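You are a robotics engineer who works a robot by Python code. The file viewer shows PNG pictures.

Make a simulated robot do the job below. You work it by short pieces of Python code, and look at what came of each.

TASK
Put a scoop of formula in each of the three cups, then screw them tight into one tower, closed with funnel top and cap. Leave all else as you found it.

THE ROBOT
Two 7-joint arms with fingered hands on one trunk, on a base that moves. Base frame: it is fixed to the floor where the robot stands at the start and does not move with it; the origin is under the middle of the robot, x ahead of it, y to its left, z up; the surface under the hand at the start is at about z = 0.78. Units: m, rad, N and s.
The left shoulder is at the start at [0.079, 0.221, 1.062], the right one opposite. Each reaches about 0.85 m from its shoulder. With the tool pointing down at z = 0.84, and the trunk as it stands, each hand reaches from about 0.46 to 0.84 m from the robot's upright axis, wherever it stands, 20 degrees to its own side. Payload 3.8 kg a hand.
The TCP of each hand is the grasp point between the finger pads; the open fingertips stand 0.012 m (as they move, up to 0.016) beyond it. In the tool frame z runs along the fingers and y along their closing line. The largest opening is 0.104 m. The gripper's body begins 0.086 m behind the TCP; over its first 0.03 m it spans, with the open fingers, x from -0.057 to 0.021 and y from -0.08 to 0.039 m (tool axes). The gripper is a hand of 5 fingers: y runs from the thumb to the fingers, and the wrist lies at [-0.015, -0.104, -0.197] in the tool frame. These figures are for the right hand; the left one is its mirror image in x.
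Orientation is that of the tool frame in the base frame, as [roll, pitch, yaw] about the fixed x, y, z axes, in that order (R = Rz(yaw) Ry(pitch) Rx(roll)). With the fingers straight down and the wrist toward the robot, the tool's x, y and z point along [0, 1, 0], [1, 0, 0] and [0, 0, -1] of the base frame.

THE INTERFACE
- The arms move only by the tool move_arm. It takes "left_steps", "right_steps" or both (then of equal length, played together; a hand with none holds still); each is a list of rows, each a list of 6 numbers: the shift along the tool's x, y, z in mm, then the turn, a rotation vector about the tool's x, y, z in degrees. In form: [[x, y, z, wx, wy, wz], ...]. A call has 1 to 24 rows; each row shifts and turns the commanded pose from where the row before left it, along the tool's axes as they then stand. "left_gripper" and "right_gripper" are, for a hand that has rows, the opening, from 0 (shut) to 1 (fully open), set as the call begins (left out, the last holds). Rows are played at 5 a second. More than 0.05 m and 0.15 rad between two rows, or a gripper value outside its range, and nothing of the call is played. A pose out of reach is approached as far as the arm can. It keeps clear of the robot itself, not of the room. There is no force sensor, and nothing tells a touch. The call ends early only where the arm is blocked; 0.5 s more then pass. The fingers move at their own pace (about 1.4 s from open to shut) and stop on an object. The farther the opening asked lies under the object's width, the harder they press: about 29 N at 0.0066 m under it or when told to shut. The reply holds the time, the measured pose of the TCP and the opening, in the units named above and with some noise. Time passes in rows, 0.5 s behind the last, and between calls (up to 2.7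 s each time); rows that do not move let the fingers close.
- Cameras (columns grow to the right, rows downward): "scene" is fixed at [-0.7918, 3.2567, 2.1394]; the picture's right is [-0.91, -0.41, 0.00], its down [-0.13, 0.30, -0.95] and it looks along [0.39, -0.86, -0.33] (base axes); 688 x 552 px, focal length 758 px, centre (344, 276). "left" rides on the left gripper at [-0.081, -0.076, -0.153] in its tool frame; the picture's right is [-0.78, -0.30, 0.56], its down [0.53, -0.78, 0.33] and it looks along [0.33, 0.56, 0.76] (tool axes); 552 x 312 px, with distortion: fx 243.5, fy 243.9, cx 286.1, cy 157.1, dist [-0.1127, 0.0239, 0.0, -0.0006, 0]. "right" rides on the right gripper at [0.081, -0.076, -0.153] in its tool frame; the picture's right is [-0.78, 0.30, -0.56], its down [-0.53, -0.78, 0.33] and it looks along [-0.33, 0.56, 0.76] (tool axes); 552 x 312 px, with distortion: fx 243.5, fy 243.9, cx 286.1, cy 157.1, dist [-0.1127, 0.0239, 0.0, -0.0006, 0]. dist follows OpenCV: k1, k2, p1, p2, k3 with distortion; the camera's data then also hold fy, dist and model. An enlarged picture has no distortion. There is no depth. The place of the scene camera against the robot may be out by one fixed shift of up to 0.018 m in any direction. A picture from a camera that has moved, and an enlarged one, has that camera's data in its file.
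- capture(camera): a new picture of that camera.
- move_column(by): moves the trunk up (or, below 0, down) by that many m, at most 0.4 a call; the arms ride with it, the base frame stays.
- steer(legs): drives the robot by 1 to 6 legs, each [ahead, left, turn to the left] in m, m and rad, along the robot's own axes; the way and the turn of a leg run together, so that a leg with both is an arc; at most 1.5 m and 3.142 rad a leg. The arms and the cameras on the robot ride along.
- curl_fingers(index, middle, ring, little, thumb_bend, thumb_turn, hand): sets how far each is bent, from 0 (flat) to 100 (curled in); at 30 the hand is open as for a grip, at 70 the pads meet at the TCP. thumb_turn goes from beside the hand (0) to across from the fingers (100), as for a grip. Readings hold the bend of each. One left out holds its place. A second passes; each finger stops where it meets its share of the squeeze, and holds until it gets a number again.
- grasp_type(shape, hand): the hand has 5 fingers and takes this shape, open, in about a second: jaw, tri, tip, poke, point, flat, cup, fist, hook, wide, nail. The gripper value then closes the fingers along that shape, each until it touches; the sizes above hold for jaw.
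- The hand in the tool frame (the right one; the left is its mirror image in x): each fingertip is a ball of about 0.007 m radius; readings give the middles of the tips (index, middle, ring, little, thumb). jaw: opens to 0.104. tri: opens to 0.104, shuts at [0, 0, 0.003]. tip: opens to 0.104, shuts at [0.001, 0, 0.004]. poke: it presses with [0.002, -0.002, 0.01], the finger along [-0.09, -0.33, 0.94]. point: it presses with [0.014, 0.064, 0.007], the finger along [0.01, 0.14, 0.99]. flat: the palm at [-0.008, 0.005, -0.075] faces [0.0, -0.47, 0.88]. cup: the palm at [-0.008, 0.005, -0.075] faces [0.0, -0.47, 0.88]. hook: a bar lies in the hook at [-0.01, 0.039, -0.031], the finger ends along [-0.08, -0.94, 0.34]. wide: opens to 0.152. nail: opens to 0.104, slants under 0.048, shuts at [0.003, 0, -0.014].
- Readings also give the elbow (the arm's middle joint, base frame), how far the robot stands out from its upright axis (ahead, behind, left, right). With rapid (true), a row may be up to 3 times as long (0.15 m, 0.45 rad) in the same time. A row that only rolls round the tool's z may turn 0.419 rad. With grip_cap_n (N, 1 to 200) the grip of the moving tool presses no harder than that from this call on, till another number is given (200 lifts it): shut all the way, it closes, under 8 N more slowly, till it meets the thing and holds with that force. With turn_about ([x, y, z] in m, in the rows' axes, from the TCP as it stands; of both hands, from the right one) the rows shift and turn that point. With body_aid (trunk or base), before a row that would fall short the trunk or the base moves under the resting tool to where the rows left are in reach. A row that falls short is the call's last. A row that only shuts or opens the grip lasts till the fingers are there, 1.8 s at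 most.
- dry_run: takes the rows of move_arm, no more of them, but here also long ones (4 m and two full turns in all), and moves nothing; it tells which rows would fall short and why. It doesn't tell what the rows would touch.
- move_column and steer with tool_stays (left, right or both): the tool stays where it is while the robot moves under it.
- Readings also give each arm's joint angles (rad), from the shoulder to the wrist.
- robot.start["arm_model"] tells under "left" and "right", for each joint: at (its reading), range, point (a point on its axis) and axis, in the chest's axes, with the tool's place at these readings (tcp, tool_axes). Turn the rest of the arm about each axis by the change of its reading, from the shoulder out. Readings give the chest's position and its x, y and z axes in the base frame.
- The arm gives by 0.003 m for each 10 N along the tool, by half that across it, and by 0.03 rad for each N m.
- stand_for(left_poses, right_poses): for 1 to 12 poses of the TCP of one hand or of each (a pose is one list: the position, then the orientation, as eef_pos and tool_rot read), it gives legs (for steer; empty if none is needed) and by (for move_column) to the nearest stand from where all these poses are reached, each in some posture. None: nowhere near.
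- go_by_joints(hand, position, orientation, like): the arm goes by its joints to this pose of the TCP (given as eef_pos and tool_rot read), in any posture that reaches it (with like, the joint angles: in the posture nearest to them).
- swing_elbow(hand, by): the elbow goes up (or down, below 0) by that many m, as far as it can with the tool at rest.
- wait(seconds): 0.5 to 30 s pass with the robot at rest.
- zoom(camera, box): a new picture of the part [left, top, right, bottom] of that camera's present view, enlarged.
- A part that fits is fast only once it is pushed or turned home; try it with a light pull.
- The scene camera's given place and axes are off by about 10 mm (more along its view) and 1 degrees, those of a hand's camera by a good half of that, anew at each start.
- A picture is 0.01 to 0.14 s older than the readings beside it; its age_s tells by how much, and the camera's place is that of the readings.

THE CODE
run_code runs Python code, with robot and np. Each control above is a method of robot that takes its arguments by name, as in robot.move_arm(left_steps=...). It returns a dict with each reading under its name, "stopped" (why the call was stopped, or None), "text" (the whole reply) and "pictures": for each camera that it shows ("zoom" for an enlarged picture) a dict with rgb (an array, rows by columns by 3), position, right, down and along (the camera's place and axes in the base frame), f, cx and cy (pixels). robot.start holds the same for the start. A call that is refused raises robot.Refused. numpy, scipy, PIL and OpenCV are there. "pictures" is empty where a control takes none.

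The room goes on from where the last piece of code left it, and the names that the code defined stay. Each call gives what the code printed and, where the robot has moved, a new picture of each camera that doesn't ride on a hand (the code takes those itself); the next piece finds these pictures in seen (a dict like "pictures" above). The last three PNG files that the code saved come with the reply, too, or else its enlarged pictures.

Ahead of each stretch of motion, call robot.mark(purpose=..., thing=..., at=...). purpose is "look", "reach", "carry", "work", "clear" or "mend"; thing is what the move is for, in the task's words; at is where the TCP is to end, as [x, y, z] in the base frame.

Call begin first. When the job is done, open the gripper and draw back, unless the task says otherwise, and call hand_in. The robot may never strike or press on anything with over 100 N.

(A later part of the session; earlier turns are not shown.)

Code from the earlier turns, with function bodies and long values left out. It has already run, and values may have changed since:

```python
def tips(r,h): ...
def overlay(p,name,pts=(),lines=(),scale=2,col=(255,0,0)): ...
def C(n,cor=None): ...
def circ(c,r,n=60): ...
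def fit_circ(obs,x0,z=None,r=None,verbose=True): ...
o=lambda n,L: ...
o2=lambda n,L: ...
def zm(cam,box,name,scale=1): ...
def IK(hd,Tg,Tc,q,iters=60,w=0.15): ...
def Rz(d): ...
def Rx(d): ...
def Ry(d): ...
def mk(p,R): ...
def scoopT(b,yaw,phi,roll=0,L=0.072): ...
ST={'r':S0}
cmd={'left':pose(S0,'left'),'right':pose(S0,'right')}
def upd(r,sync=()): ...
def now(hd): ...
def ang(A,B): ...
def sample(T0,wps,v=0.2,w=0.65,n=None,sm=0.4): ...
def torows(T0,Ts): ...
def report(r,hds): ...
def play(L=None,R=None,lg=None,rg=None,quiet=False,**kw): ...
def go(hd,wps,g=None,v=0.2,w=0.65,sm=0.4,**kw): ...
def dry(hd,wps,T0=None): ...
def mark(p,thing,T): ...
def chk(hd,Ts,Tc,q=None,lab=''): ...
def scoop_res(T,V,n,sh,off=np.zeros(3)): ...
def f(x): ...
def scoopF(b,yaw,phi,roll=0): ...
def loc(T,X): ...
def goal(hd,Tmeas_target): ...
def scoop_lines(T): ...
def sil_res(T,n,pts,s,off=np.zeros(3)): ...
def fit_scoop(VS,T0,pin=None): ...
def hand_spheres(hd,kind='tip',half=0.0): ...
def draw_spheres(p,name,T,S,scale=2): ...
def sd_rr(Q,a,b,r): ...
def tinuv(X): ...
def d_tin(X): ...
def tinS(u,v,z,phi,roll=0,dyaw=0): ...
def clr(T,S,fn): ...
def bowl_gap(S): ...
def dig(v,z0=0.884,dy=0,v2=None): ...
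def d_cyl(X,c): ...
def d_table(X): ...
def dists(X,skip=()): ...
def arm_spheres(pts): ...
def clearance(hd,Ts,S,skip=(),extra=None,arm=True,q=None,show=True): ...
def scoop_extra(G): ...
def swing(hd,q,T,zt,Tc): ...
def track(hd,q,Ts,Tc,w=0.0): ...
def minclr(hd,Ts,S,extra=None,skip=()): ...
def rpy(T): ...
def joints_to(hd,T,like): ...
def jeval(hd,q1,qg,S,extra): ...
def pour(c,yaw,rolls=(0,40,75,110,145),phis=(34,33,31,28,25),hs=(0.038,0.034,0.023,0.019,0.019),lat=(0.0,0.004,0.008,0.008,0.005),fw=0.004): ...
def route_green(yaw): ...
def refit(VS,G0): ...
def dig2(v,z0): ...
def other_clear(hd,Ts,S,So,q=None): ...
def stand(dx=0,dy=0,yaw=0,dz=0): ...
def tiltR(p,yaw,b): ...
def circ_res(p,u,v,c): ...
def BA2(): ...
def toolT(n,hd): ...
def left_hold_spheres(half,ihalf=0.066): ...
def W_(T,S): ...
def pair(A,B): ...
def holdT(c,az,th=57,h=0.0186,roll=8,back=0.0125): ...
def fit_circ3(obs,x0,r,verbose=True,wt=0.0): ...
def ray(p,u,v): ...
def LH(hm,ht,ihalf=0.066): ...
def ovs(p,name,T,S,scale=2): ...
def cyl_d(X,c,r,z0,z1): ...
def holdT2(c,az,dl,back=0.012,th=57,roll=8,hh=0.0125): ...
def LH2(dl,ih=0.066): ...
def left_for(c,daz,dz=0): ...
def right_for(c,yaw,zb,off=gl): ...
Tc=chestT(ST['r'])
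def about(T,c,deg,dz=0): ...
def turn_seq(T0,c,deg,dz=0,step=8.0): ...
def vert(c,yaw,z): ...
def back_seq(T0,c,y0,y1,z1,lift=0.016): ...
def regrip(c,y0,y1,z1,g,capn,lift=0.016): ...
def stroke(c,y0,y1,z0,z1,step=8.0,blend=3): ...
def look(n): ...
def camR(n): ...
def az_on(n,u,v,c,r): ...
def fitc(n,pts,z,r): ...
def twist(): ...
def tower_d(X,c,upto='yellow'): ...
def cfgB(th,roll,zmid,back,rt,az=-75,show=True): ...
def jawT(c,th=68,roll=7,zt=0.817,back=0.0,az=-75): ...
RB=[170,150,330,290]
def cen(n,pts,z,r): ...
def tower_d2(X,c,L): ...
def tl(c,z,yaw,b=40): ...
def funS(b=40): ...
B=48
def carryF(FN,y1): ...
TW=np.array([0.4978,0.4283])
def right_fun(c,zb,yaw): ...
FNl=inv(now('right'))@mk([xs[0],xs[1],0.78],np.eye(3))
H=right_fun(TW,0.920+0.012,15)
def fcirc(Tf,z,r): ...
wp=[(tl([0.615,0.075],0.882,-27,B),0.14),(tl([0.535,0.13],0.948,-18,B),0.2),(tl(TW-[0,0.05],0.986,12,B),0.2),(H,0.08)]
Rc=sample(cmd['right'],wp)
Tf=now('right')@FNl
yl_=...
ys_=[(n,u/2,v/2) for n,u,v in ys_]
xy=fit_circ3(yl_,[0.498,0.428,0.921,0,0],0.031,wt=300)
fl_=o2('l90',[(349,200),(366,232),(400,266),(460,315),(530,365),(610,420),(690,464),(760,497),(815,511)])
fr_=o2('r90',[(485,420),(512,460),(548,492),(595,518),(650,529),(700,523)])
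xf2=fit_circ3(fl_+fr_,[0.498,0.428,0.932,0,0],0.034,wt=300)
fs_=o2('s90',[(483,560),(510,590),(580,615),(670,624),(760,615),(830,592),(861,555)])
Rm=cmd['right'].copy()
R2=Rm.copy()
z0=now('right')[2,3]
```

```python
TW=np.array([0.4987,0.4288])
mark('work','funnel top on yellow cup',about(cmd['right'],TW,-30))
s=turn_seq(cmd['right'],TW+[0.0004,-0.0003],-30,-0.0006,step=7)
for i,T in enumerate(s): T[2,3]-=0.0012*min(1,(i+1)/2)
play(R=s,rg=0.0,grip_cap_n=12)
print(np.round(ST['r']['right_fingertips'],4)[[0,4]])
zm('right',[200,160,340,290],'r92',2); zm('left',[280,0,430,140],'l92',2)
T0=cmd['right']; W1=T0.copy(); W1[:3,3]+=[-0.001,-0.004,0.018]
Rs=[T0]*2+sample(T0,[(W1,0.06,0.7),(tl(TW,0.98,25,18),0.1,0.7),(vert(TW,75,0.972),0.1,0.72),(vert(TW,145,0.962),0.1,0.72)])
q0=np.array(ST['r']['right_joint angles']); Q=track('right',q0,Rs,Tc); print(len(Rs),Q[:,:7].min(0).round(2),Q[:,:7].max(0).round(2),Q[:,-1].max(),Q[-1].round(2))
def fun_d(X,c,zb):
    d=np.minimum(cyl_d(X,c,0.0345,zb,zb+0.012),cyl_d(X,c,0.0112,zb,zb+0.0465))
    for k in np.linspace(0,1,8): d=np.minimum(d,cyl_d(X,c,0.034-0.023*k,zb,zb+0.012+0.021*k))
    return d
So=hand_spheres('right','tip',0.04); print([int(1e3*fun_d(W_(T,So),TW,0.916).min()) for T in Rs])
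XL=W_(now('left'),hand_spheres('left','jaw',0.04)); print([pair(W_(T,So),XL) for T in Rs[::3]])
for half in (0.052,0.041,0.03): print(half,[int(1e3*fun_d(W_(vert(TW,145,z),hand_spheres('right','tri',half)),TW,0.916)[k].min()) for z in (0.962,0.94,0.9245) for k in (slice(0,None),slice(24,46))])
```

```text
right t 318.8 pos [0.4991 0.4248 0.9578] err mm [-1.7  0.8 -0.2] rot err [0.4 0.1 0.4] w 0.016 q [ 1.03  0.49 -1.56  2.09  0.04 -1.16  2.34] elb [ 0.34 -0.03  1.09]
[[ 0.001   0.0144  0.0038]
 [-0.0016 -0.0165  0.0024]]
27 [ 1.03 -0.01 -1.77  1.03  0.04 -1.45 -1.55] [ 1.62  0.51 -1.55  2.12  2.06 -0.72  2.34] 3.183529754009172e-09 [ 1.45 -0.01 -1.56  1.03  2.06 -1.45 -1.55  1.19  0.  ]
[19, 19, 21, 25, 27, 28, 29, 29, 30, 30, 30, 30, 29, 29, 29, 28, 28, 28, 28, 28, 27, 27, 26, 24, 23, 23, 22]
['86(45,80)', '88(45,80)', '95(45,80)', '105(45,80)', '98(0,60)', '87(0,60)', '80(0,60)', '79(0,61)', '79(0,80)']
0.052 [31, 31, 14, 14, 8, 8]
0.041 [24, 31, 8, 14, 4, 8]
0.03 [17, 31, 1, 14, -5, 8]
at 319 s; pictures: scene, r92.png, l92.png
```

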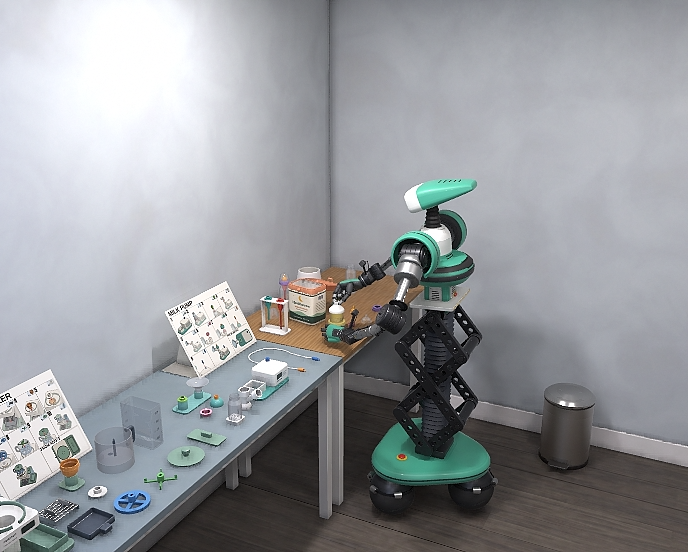

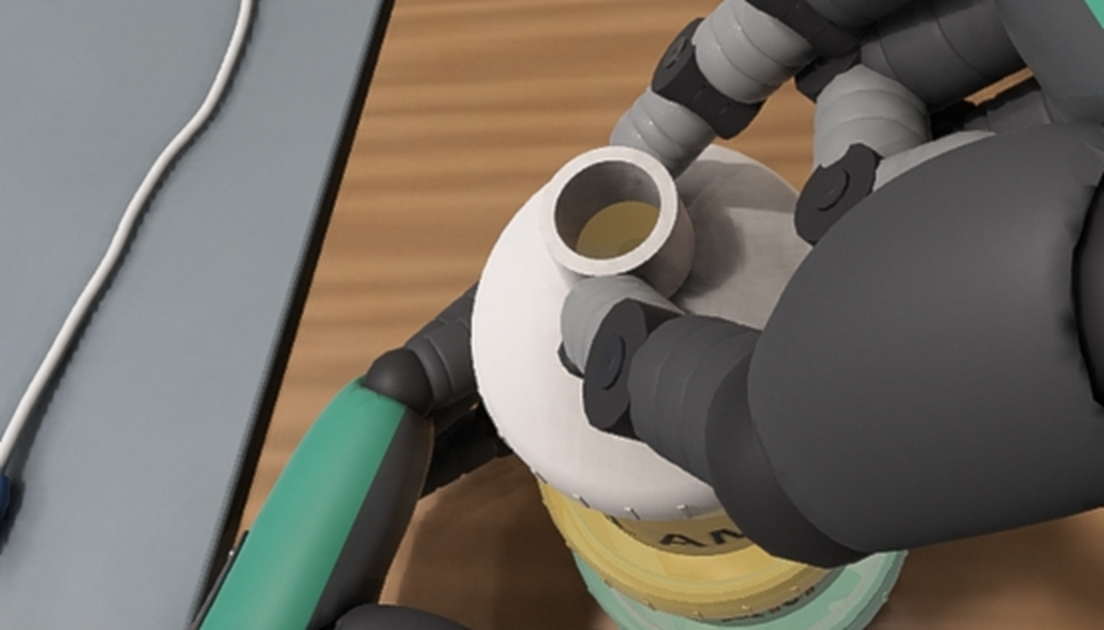

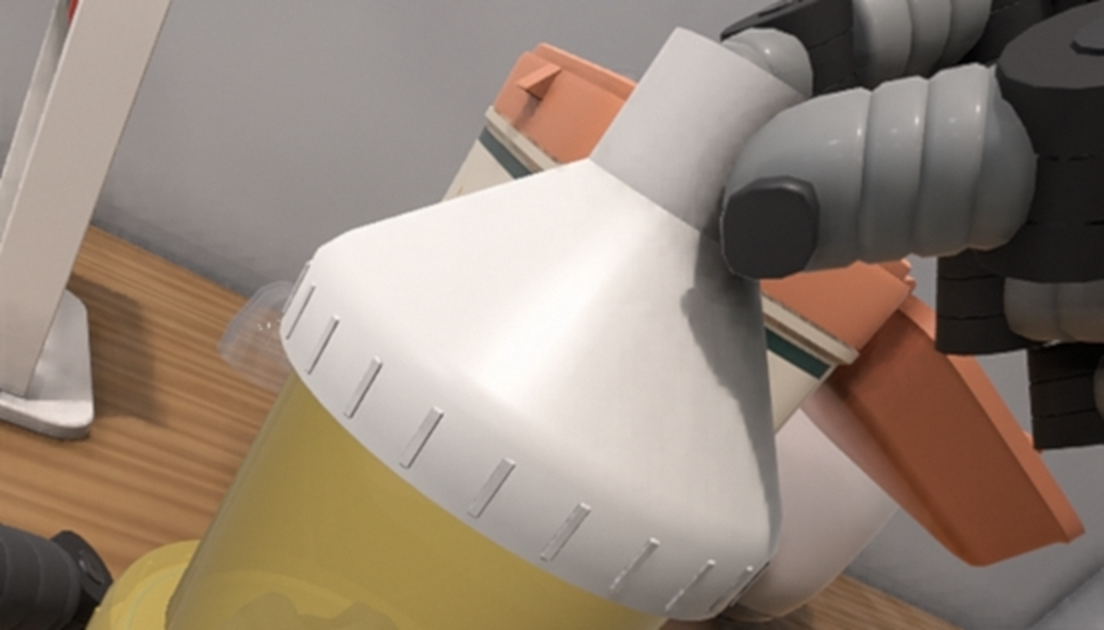

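```python
print(cen('l92',[(281,335),(296,372),(340,420),(410,478),(490,537),(570,584),(650,615),(700,621)],0.9165,0.034))
mark('reach','funnel top',vert(TW,145,0.962))
play(R=Rs,rg=0.8)
r=upd(robot.grasp_type(shape='tri',hand='right'))
zm('right',RB,'r93',2); zm('left',[280,0,430,140],'l93',2)
for n in ('r93','l93'): overlay(C(n),n+'.png',[],[circ(np.r_[TW,0.9165],0.034),circ(np.r_[TW,0.9275],0.034),circ(np.r_[TW,0.9627],0.0111)],2)
print(now('right')[:3,3]-cmd['right'][:3,3])
```

```text
[0.4997 0.4291]
right t 326.5 pos [0.4985 0.4286 0.9598] err mm [-0.2 -0.2 -2.2] rot err [0.3 0.2 0. ] w 0.0816 q [ 1.43 -0.   -1.54  1.03  2.04 -1.46 -1.55] elb [0.4  0.12 1.18]
[-0.0003 -0.0001 -0.0025]
at 327 s; pictures: scene, r93.png, l93.png
```

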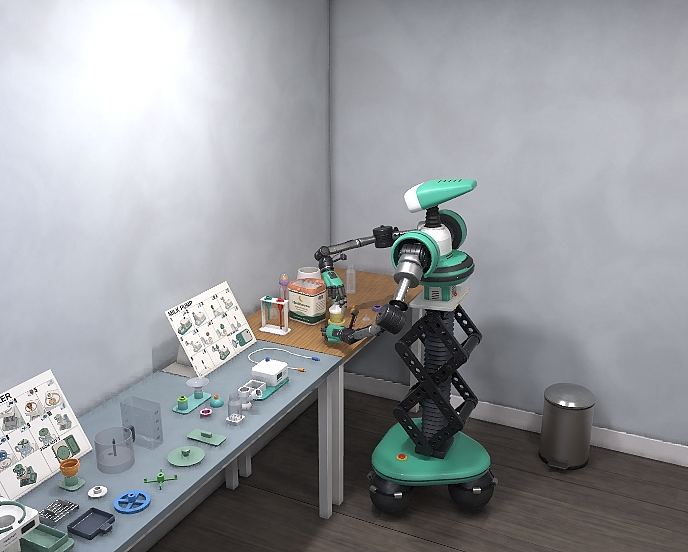

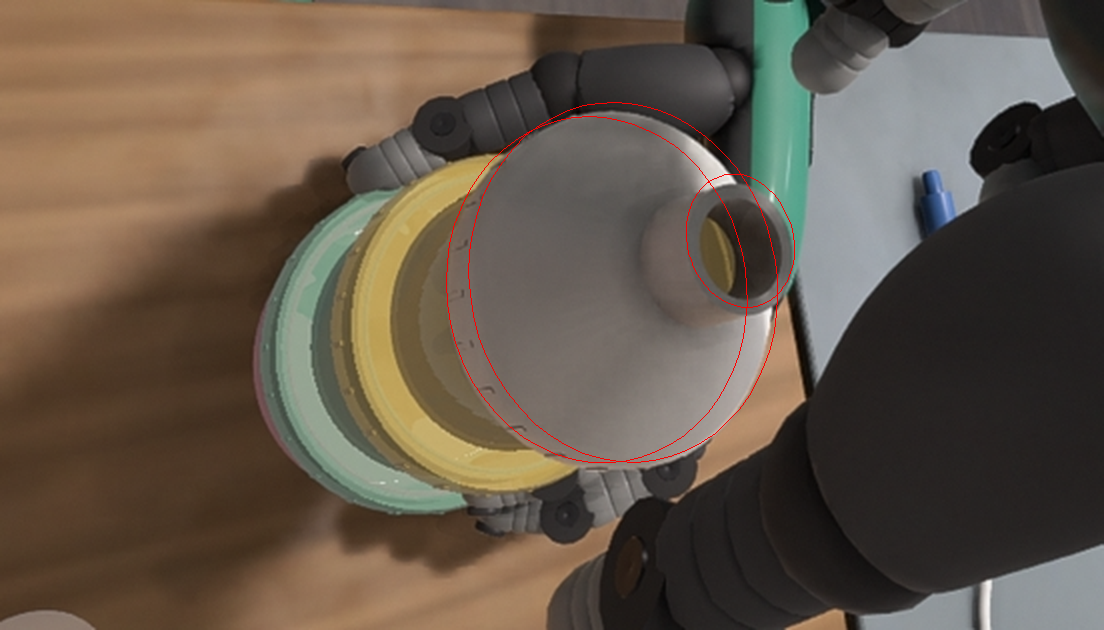

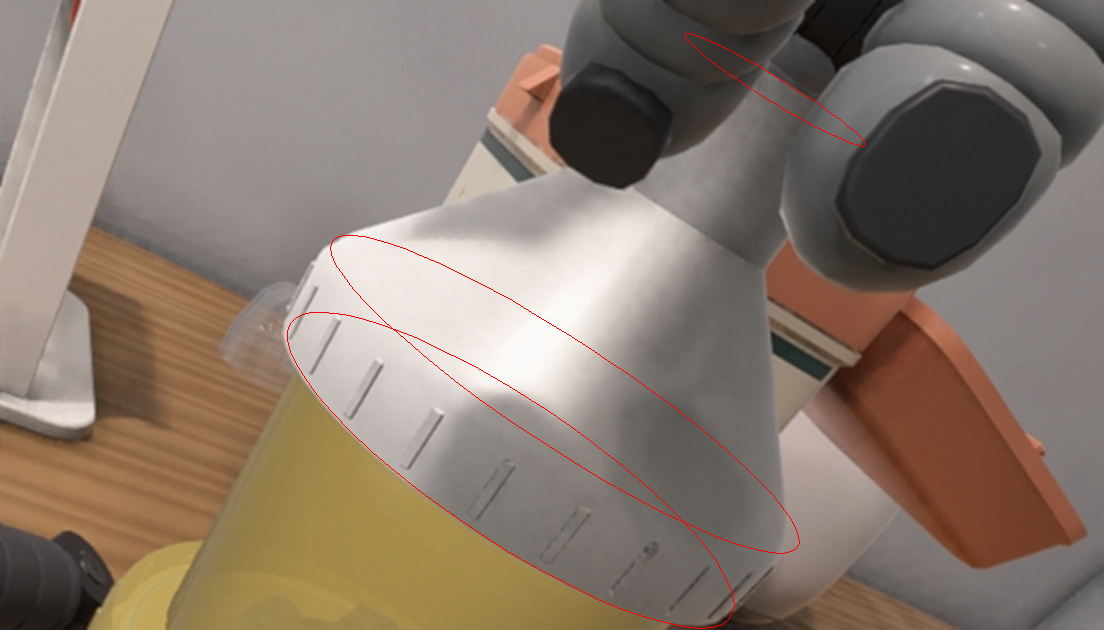

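```python
TW=np.array([0.4995,0.4288])
G=vert(TW,145,0.9270); mark('reach','funnel top',G)
go('right',[G],g=0.82,v=0.06)
play(R=[G],rg=0.0,grip_cap_n=18)
r=ST['r']; tp=tips(r,'right'); print(np.round(tp[[0,1,4]],4),np.linalg.norm(tp[[0,1,4],:2]-TW,axis=1),np.round(r['right_fingertips'],4)[[0,1,4]])
LB=[280,20,430,170]
zm('right',RB,'r94',2); zm('scene',[315,290,360,335],'s94',2)
```

```text
right t 328.9 pos [0.4996 0.429  0.9248] err mm [ 0.1  0.2 -2.2] rot err [ 0.3  0.2 -0.1] w 0.0855 q [ 1.37 -0.03 -1.56  0.98  2.   -1.44 -1.6 ] elb [0.4  0.12 1.17]
right t 330.4 pos [0.4998 0.429  0.925 ] err mm [ 0.3  0.2 -2. ] rot err [ 0.3  0.2 -0.1] w 0.0615 q [ 1.37 -0.03 -1.56  0.98  2.   -1.44 -1.6 ] elb [0.4  0.12 1.17]
[[0.464  0.4432 0.9213]
 [0.4731 0.4583 0.9208]
 [0.5316 0.4069 0.9216]] [0.0383 0.0396 0.0388] [[ 0.009   0.0374  0.0039]
 [-0.0086  0.0387  0.0044]
 [-0.0002 -0.0387  0.0032]]
at 330 s; pictures: scene, r94.png, s94.png
```

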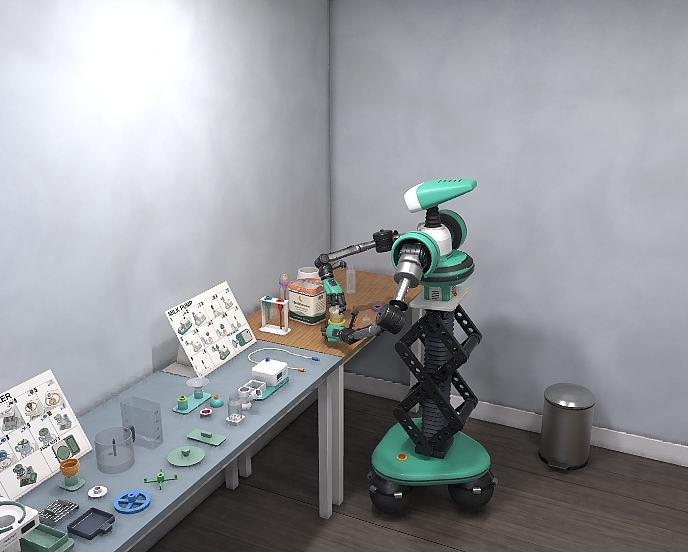

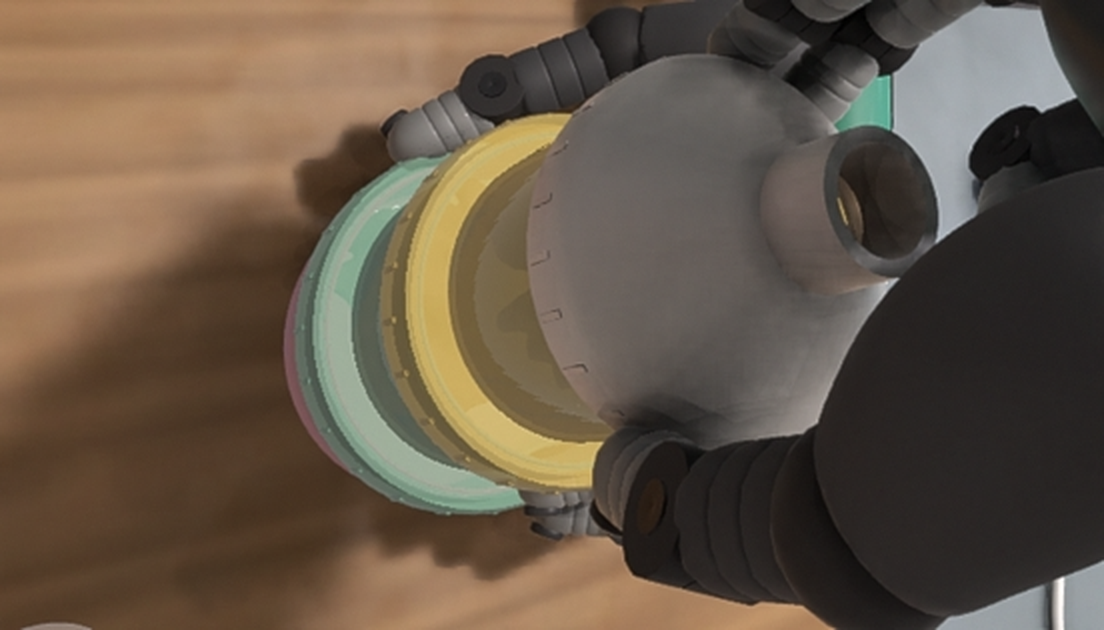

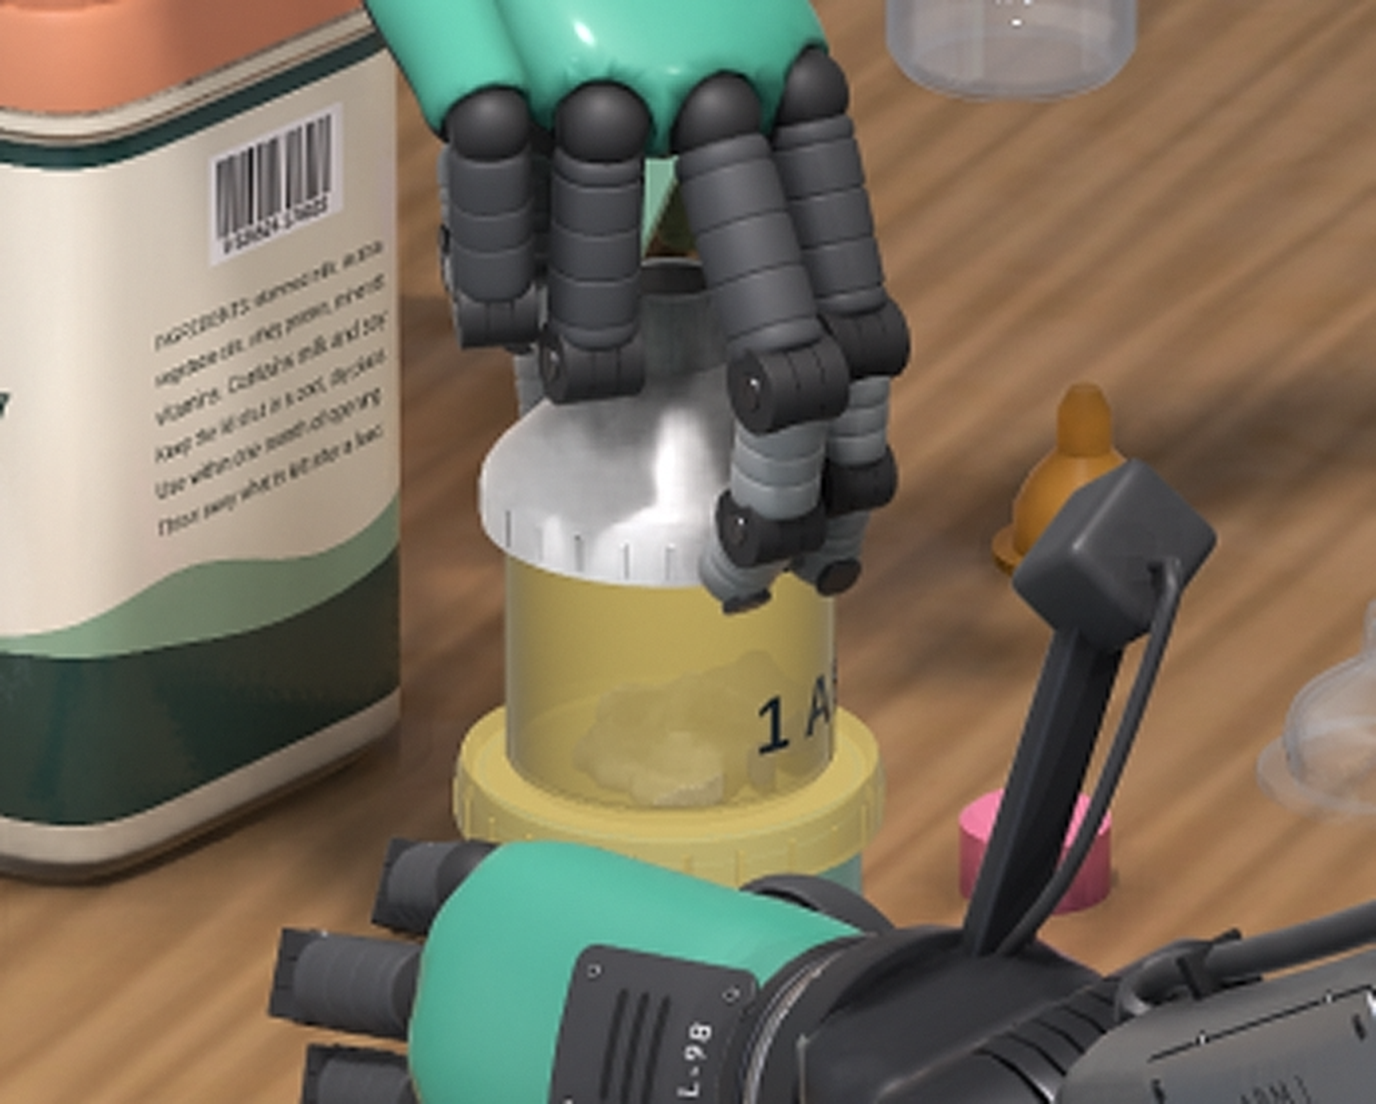

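```python
mark('work','funnel top on yellow cup',vert(TW,-25,0.925))
play(R=turn_seq(cmd['right'],TW,-170,-0.0022)); twist()
r=ST['r']; tp=tips(r,'right'); print(np.round(tp[[0,1,4]],4),np.round(r['right_fingertips'],4)[[0,1,4]])
zm('right',RB,'r95',2); zm('left',[280,0,430,140],'l95',2); zm('scene',[315,290,360,335],'s95',2)
```

```text
right t 335.6 pos [0.499  0.429  0.9231] err mm [-0.5  0.2 -1.7] rot err [ 0.2 -0.2  0.2] w 0.0572 q [ 1.34 -0.07 -1.68  1.55  0.71 -1.79  2.04] elb [0.39 0.13 1.15]
left [-0.4141  0.0844 -0.2054] [ 0.0294  0.9487 -0.261 ]
right [ 0.1695 -0.1793  0.2024] [-0.5  0.2 -1.7]
[[0.5364 0.4219 0.9189]
 [0.53   0.4054 0.9192]
 [0.4647 0.4462 0.9203]] [[ 0.0092  0.0369  0.0043]
 [-0.0084  0.038   0.0039]
 [ 0.0012 -0.0384  0.0027]]
at 336 s; pictures: scene, r95.png, l95.png, s95.png
```

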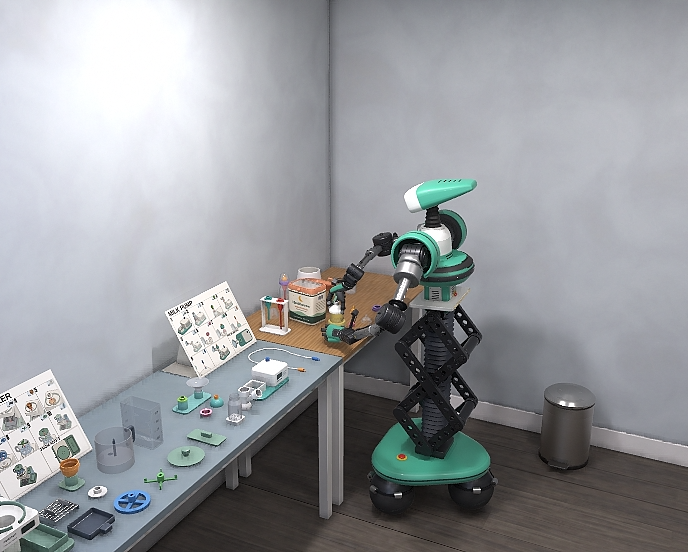

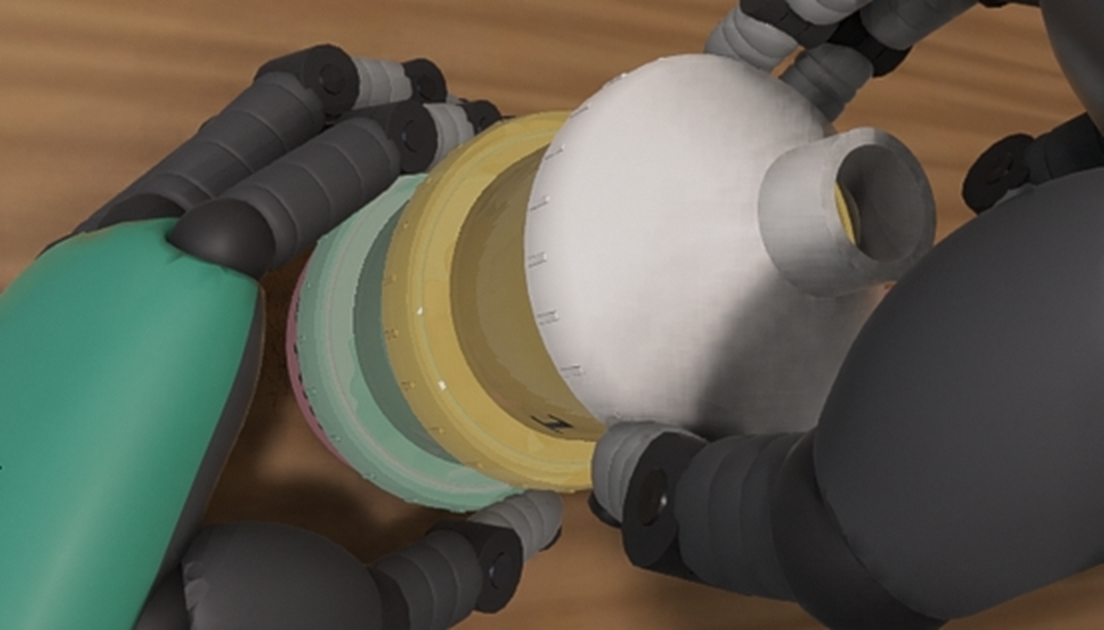

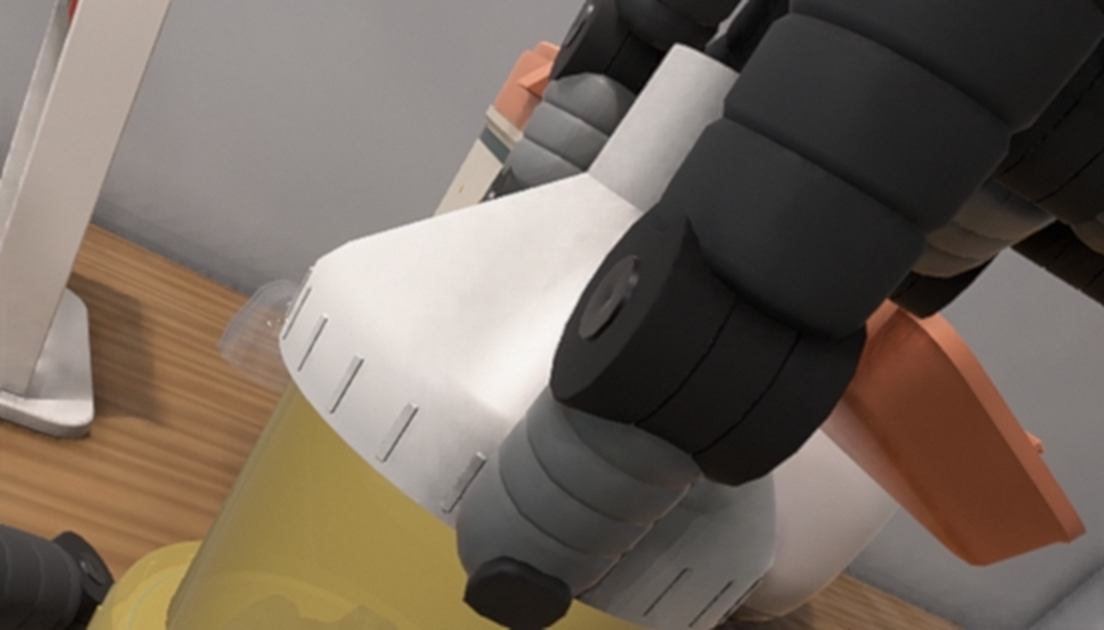

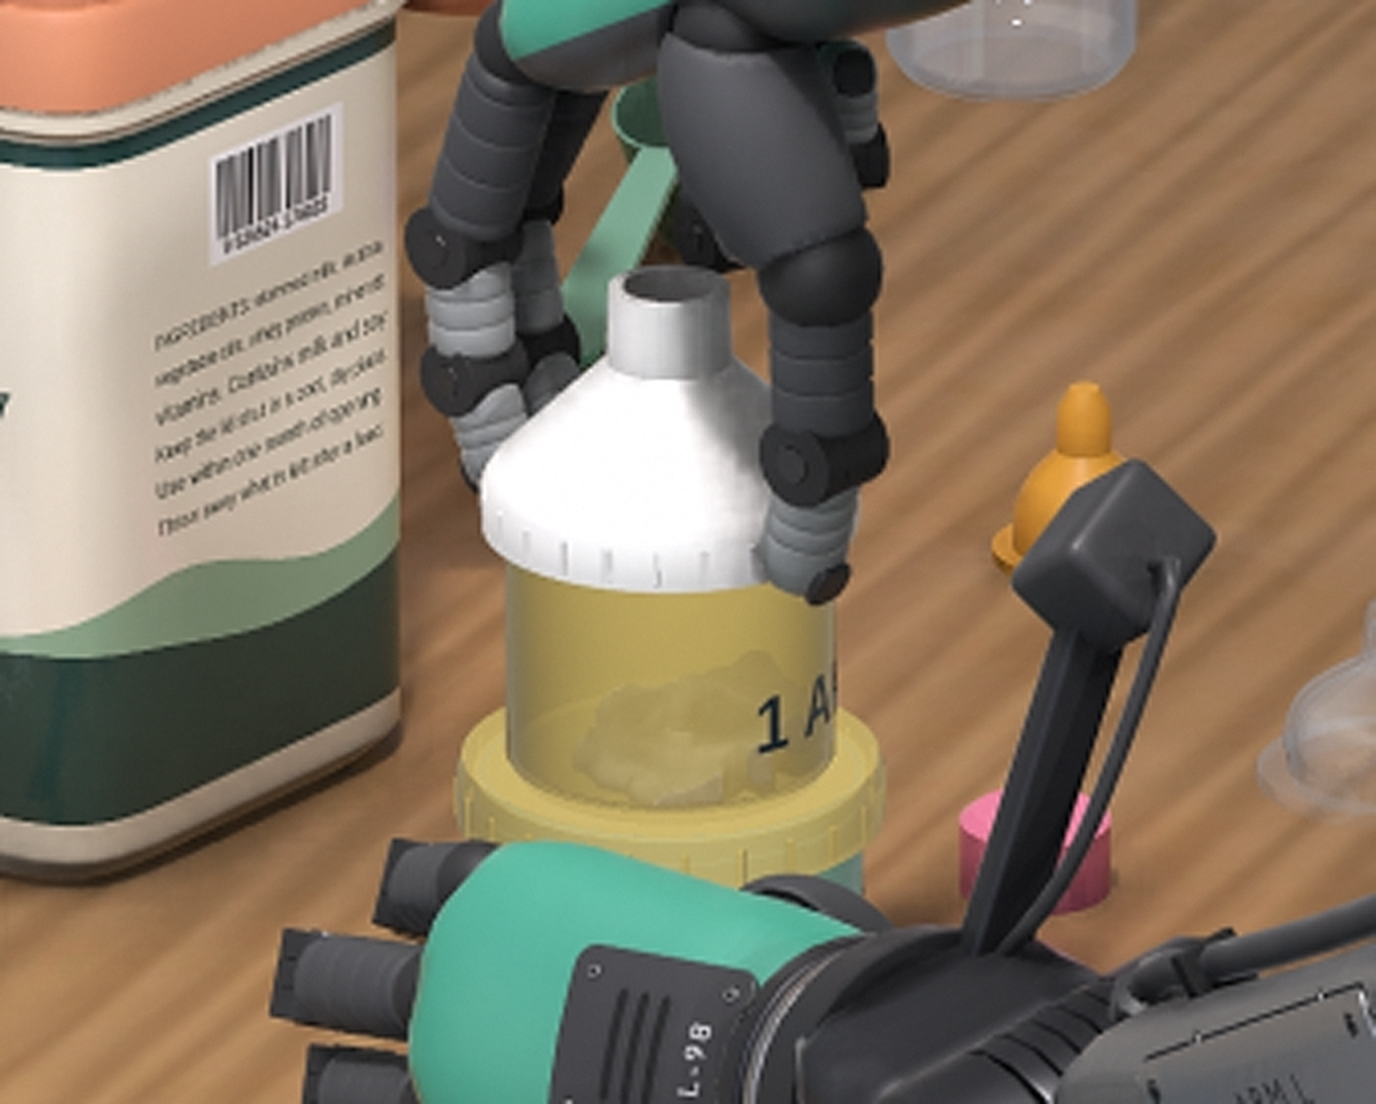

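```python
regrip(TW,-25,145,0.9256,0.82,18,lift=0.004)
r=ST['r']; tp=tips(r,'right'); print(np.round(tp[[0,1,4]],4),np.linalg.norm(tp[[0,1,4],:2]-TW,axis=1))
assert np.abs(tp[[0,1,4],2]-0.920).max()<0.0028 and np.abs(np.linalg.norm(tp[[0,1,4],:2]-TW,axis=1)-0.039).max()<0.003
zm('right',RB,'r96a',2)
play(R=turn_seq(cmd['right'],TW,-170,-0.0019)); twist()
r=ST['r']; tp=tips(r,'right'); print(np.round(tp[[0,1,4]],4),np.round(r['right_fingertips'],4)[[0,1,4]])
zm('right',RB,'r96',2); zm('scene',[315,290,360,335],'s96',2)
```

```text
right t 341.7 pos [0.4993 0.4276 0.9214] err mm [-0.2 -1.2 -4.2] rot err [ 0.  0. -0.] w 0.0599 q [ 1.38 -0.03 -1.57  0.98  2.01 -1.43 -1.6 ] elb [0.4  0.12 1.17]
[[0.464  0.4411 0.917 ]
 [0.473  0.4554 0.917 ]
 [0.5316 0.405  0.9189]] [0.0375 0.0376 0.0399]
Traceback (most recent call last):
  File "code191", line 3, in <module>
    assert np.abs(tp[[0,1,4],2]-0.920).max()<0.0028 and np.abs(np.linalg.norm(tp[[0,1,4],:2]-TW,axis=1)-0.039).max()<0.003
           ^^^^^^^^^^^^^^^^^^^^^^^^^^^^^^^^^^^^^^^^^^^^^^^^^^^^^^^^^^^^^^^^^^^^^^^^^^^^^^^^^^^^^^^^^^^^^^^^^^^^^^^^^^^^^^^
AssertionError
at 342 s; pictures: scene
```

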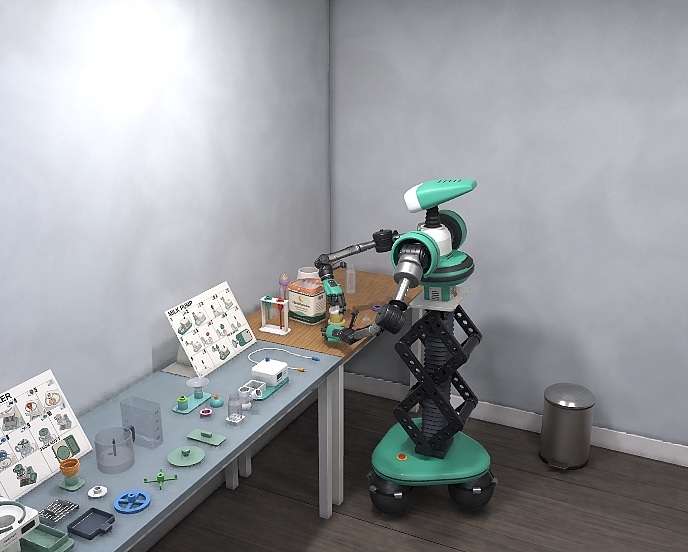

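```python
zm('scene',[315,290,360,335],'s96',2); zm('right',RB,'r96a',2); zm('left',[280,20,430,170],'l96',2)
```

```text
at 342 s; pictures: s96.png, r96a.png, l96.png
```

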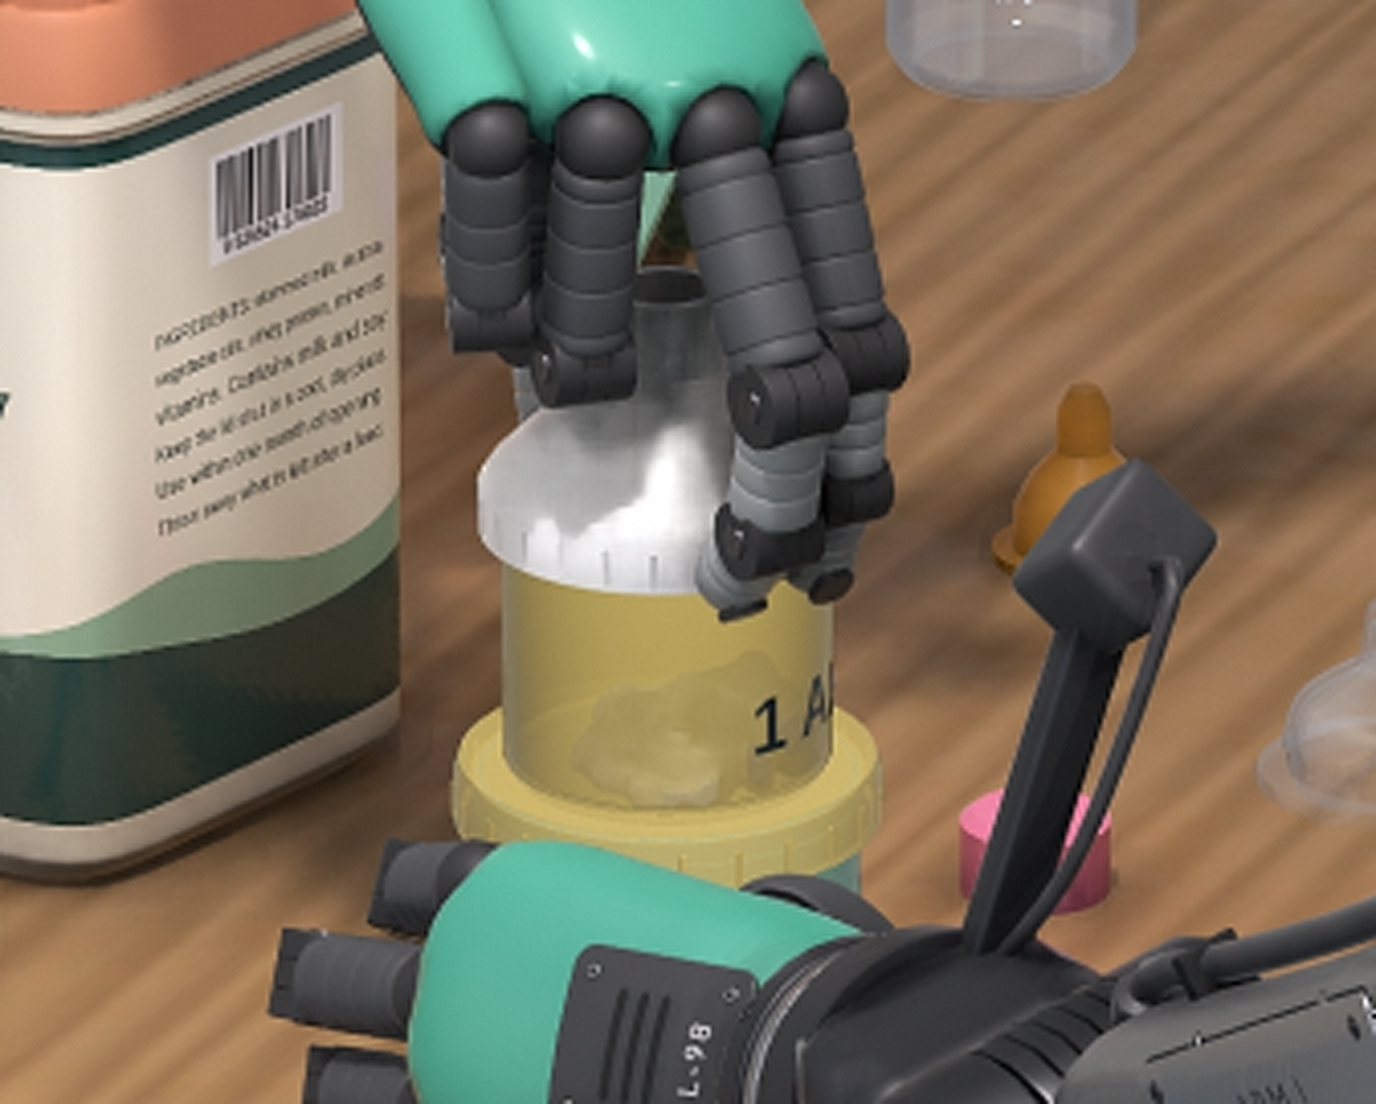

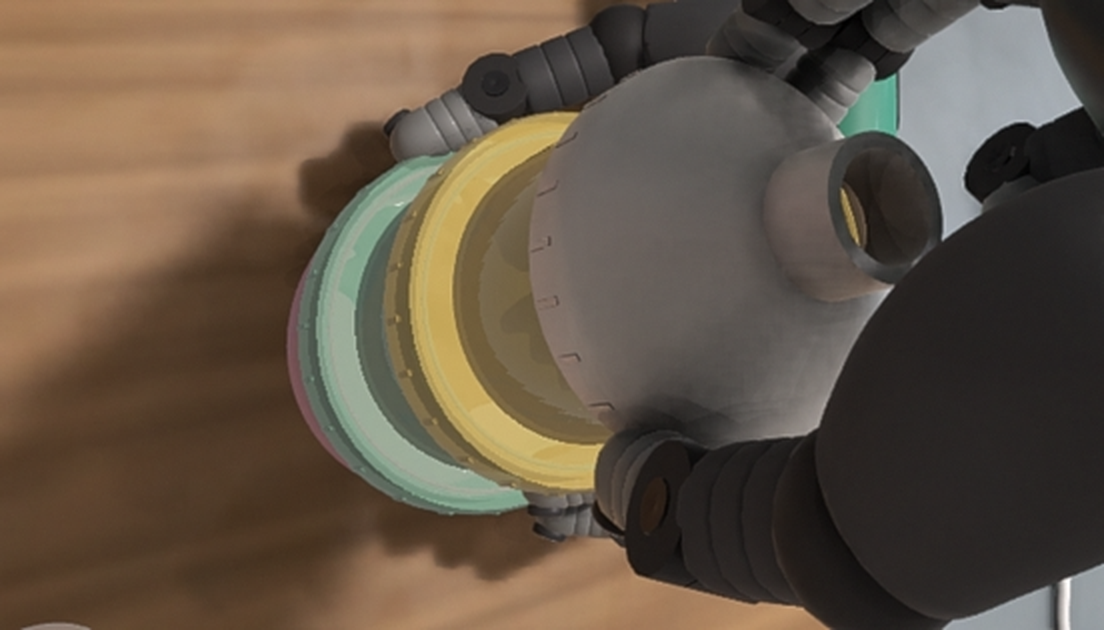

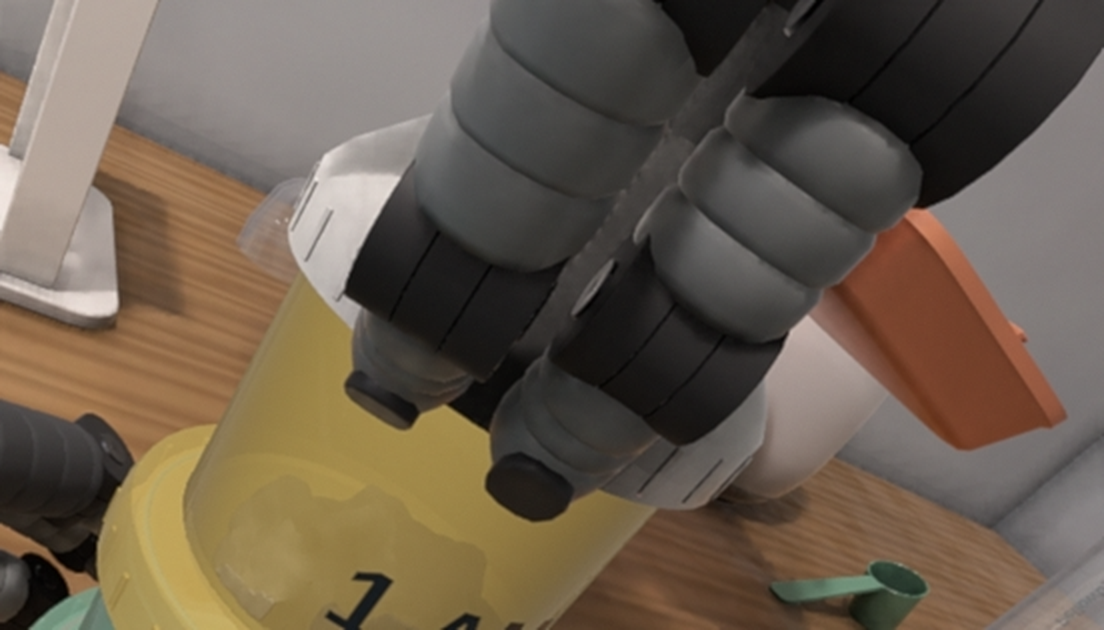

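```python
play(R=turn_seq(cmd['right'],TW,-170,-0.0017)); twist()
r=ST['r']; tp=tips(r,'right'); print(np.round(tp[[0,1,4]],4),np.round(r['right_fingertips'],4)[[0,1,4]])
zm('right',RB,'r97',2); zm('scene',[315,290,360,335],'s97',2); zm('left',[280,20,430,170],'l97',2)
```

```text
right t 347.0 pos [0.4993 0.4302 0.9212] err mm [-0.2  1.4 -2.7] rot err [-0.1 -0.3  0.1] w 0.0584 q [ 1.33 -0.07 -1.67  1.54  0.7  -1.8   2.04] elb [0.39 0.13 1.15]
left [-0.0108  0.2014 -0.2337] [-0.0706  0.8487 -0.461 ]
right [-0.0591 -0.2627  0.0879] [-0.2  1.4 -2.7]
[[0.5354 0.4235 0.9172]
 [0.5301 0.4074 0.917 ]
 [0.4636 0.4468 0.9185]] [[ 0.0091  0.0356  0.0042]
 [-0.0077  0.0375  0.0044]
 [ 0.     -0.0394  0.0025]]
at 347 s; pictures: scene, r97.png, s97.png, l97.png
```

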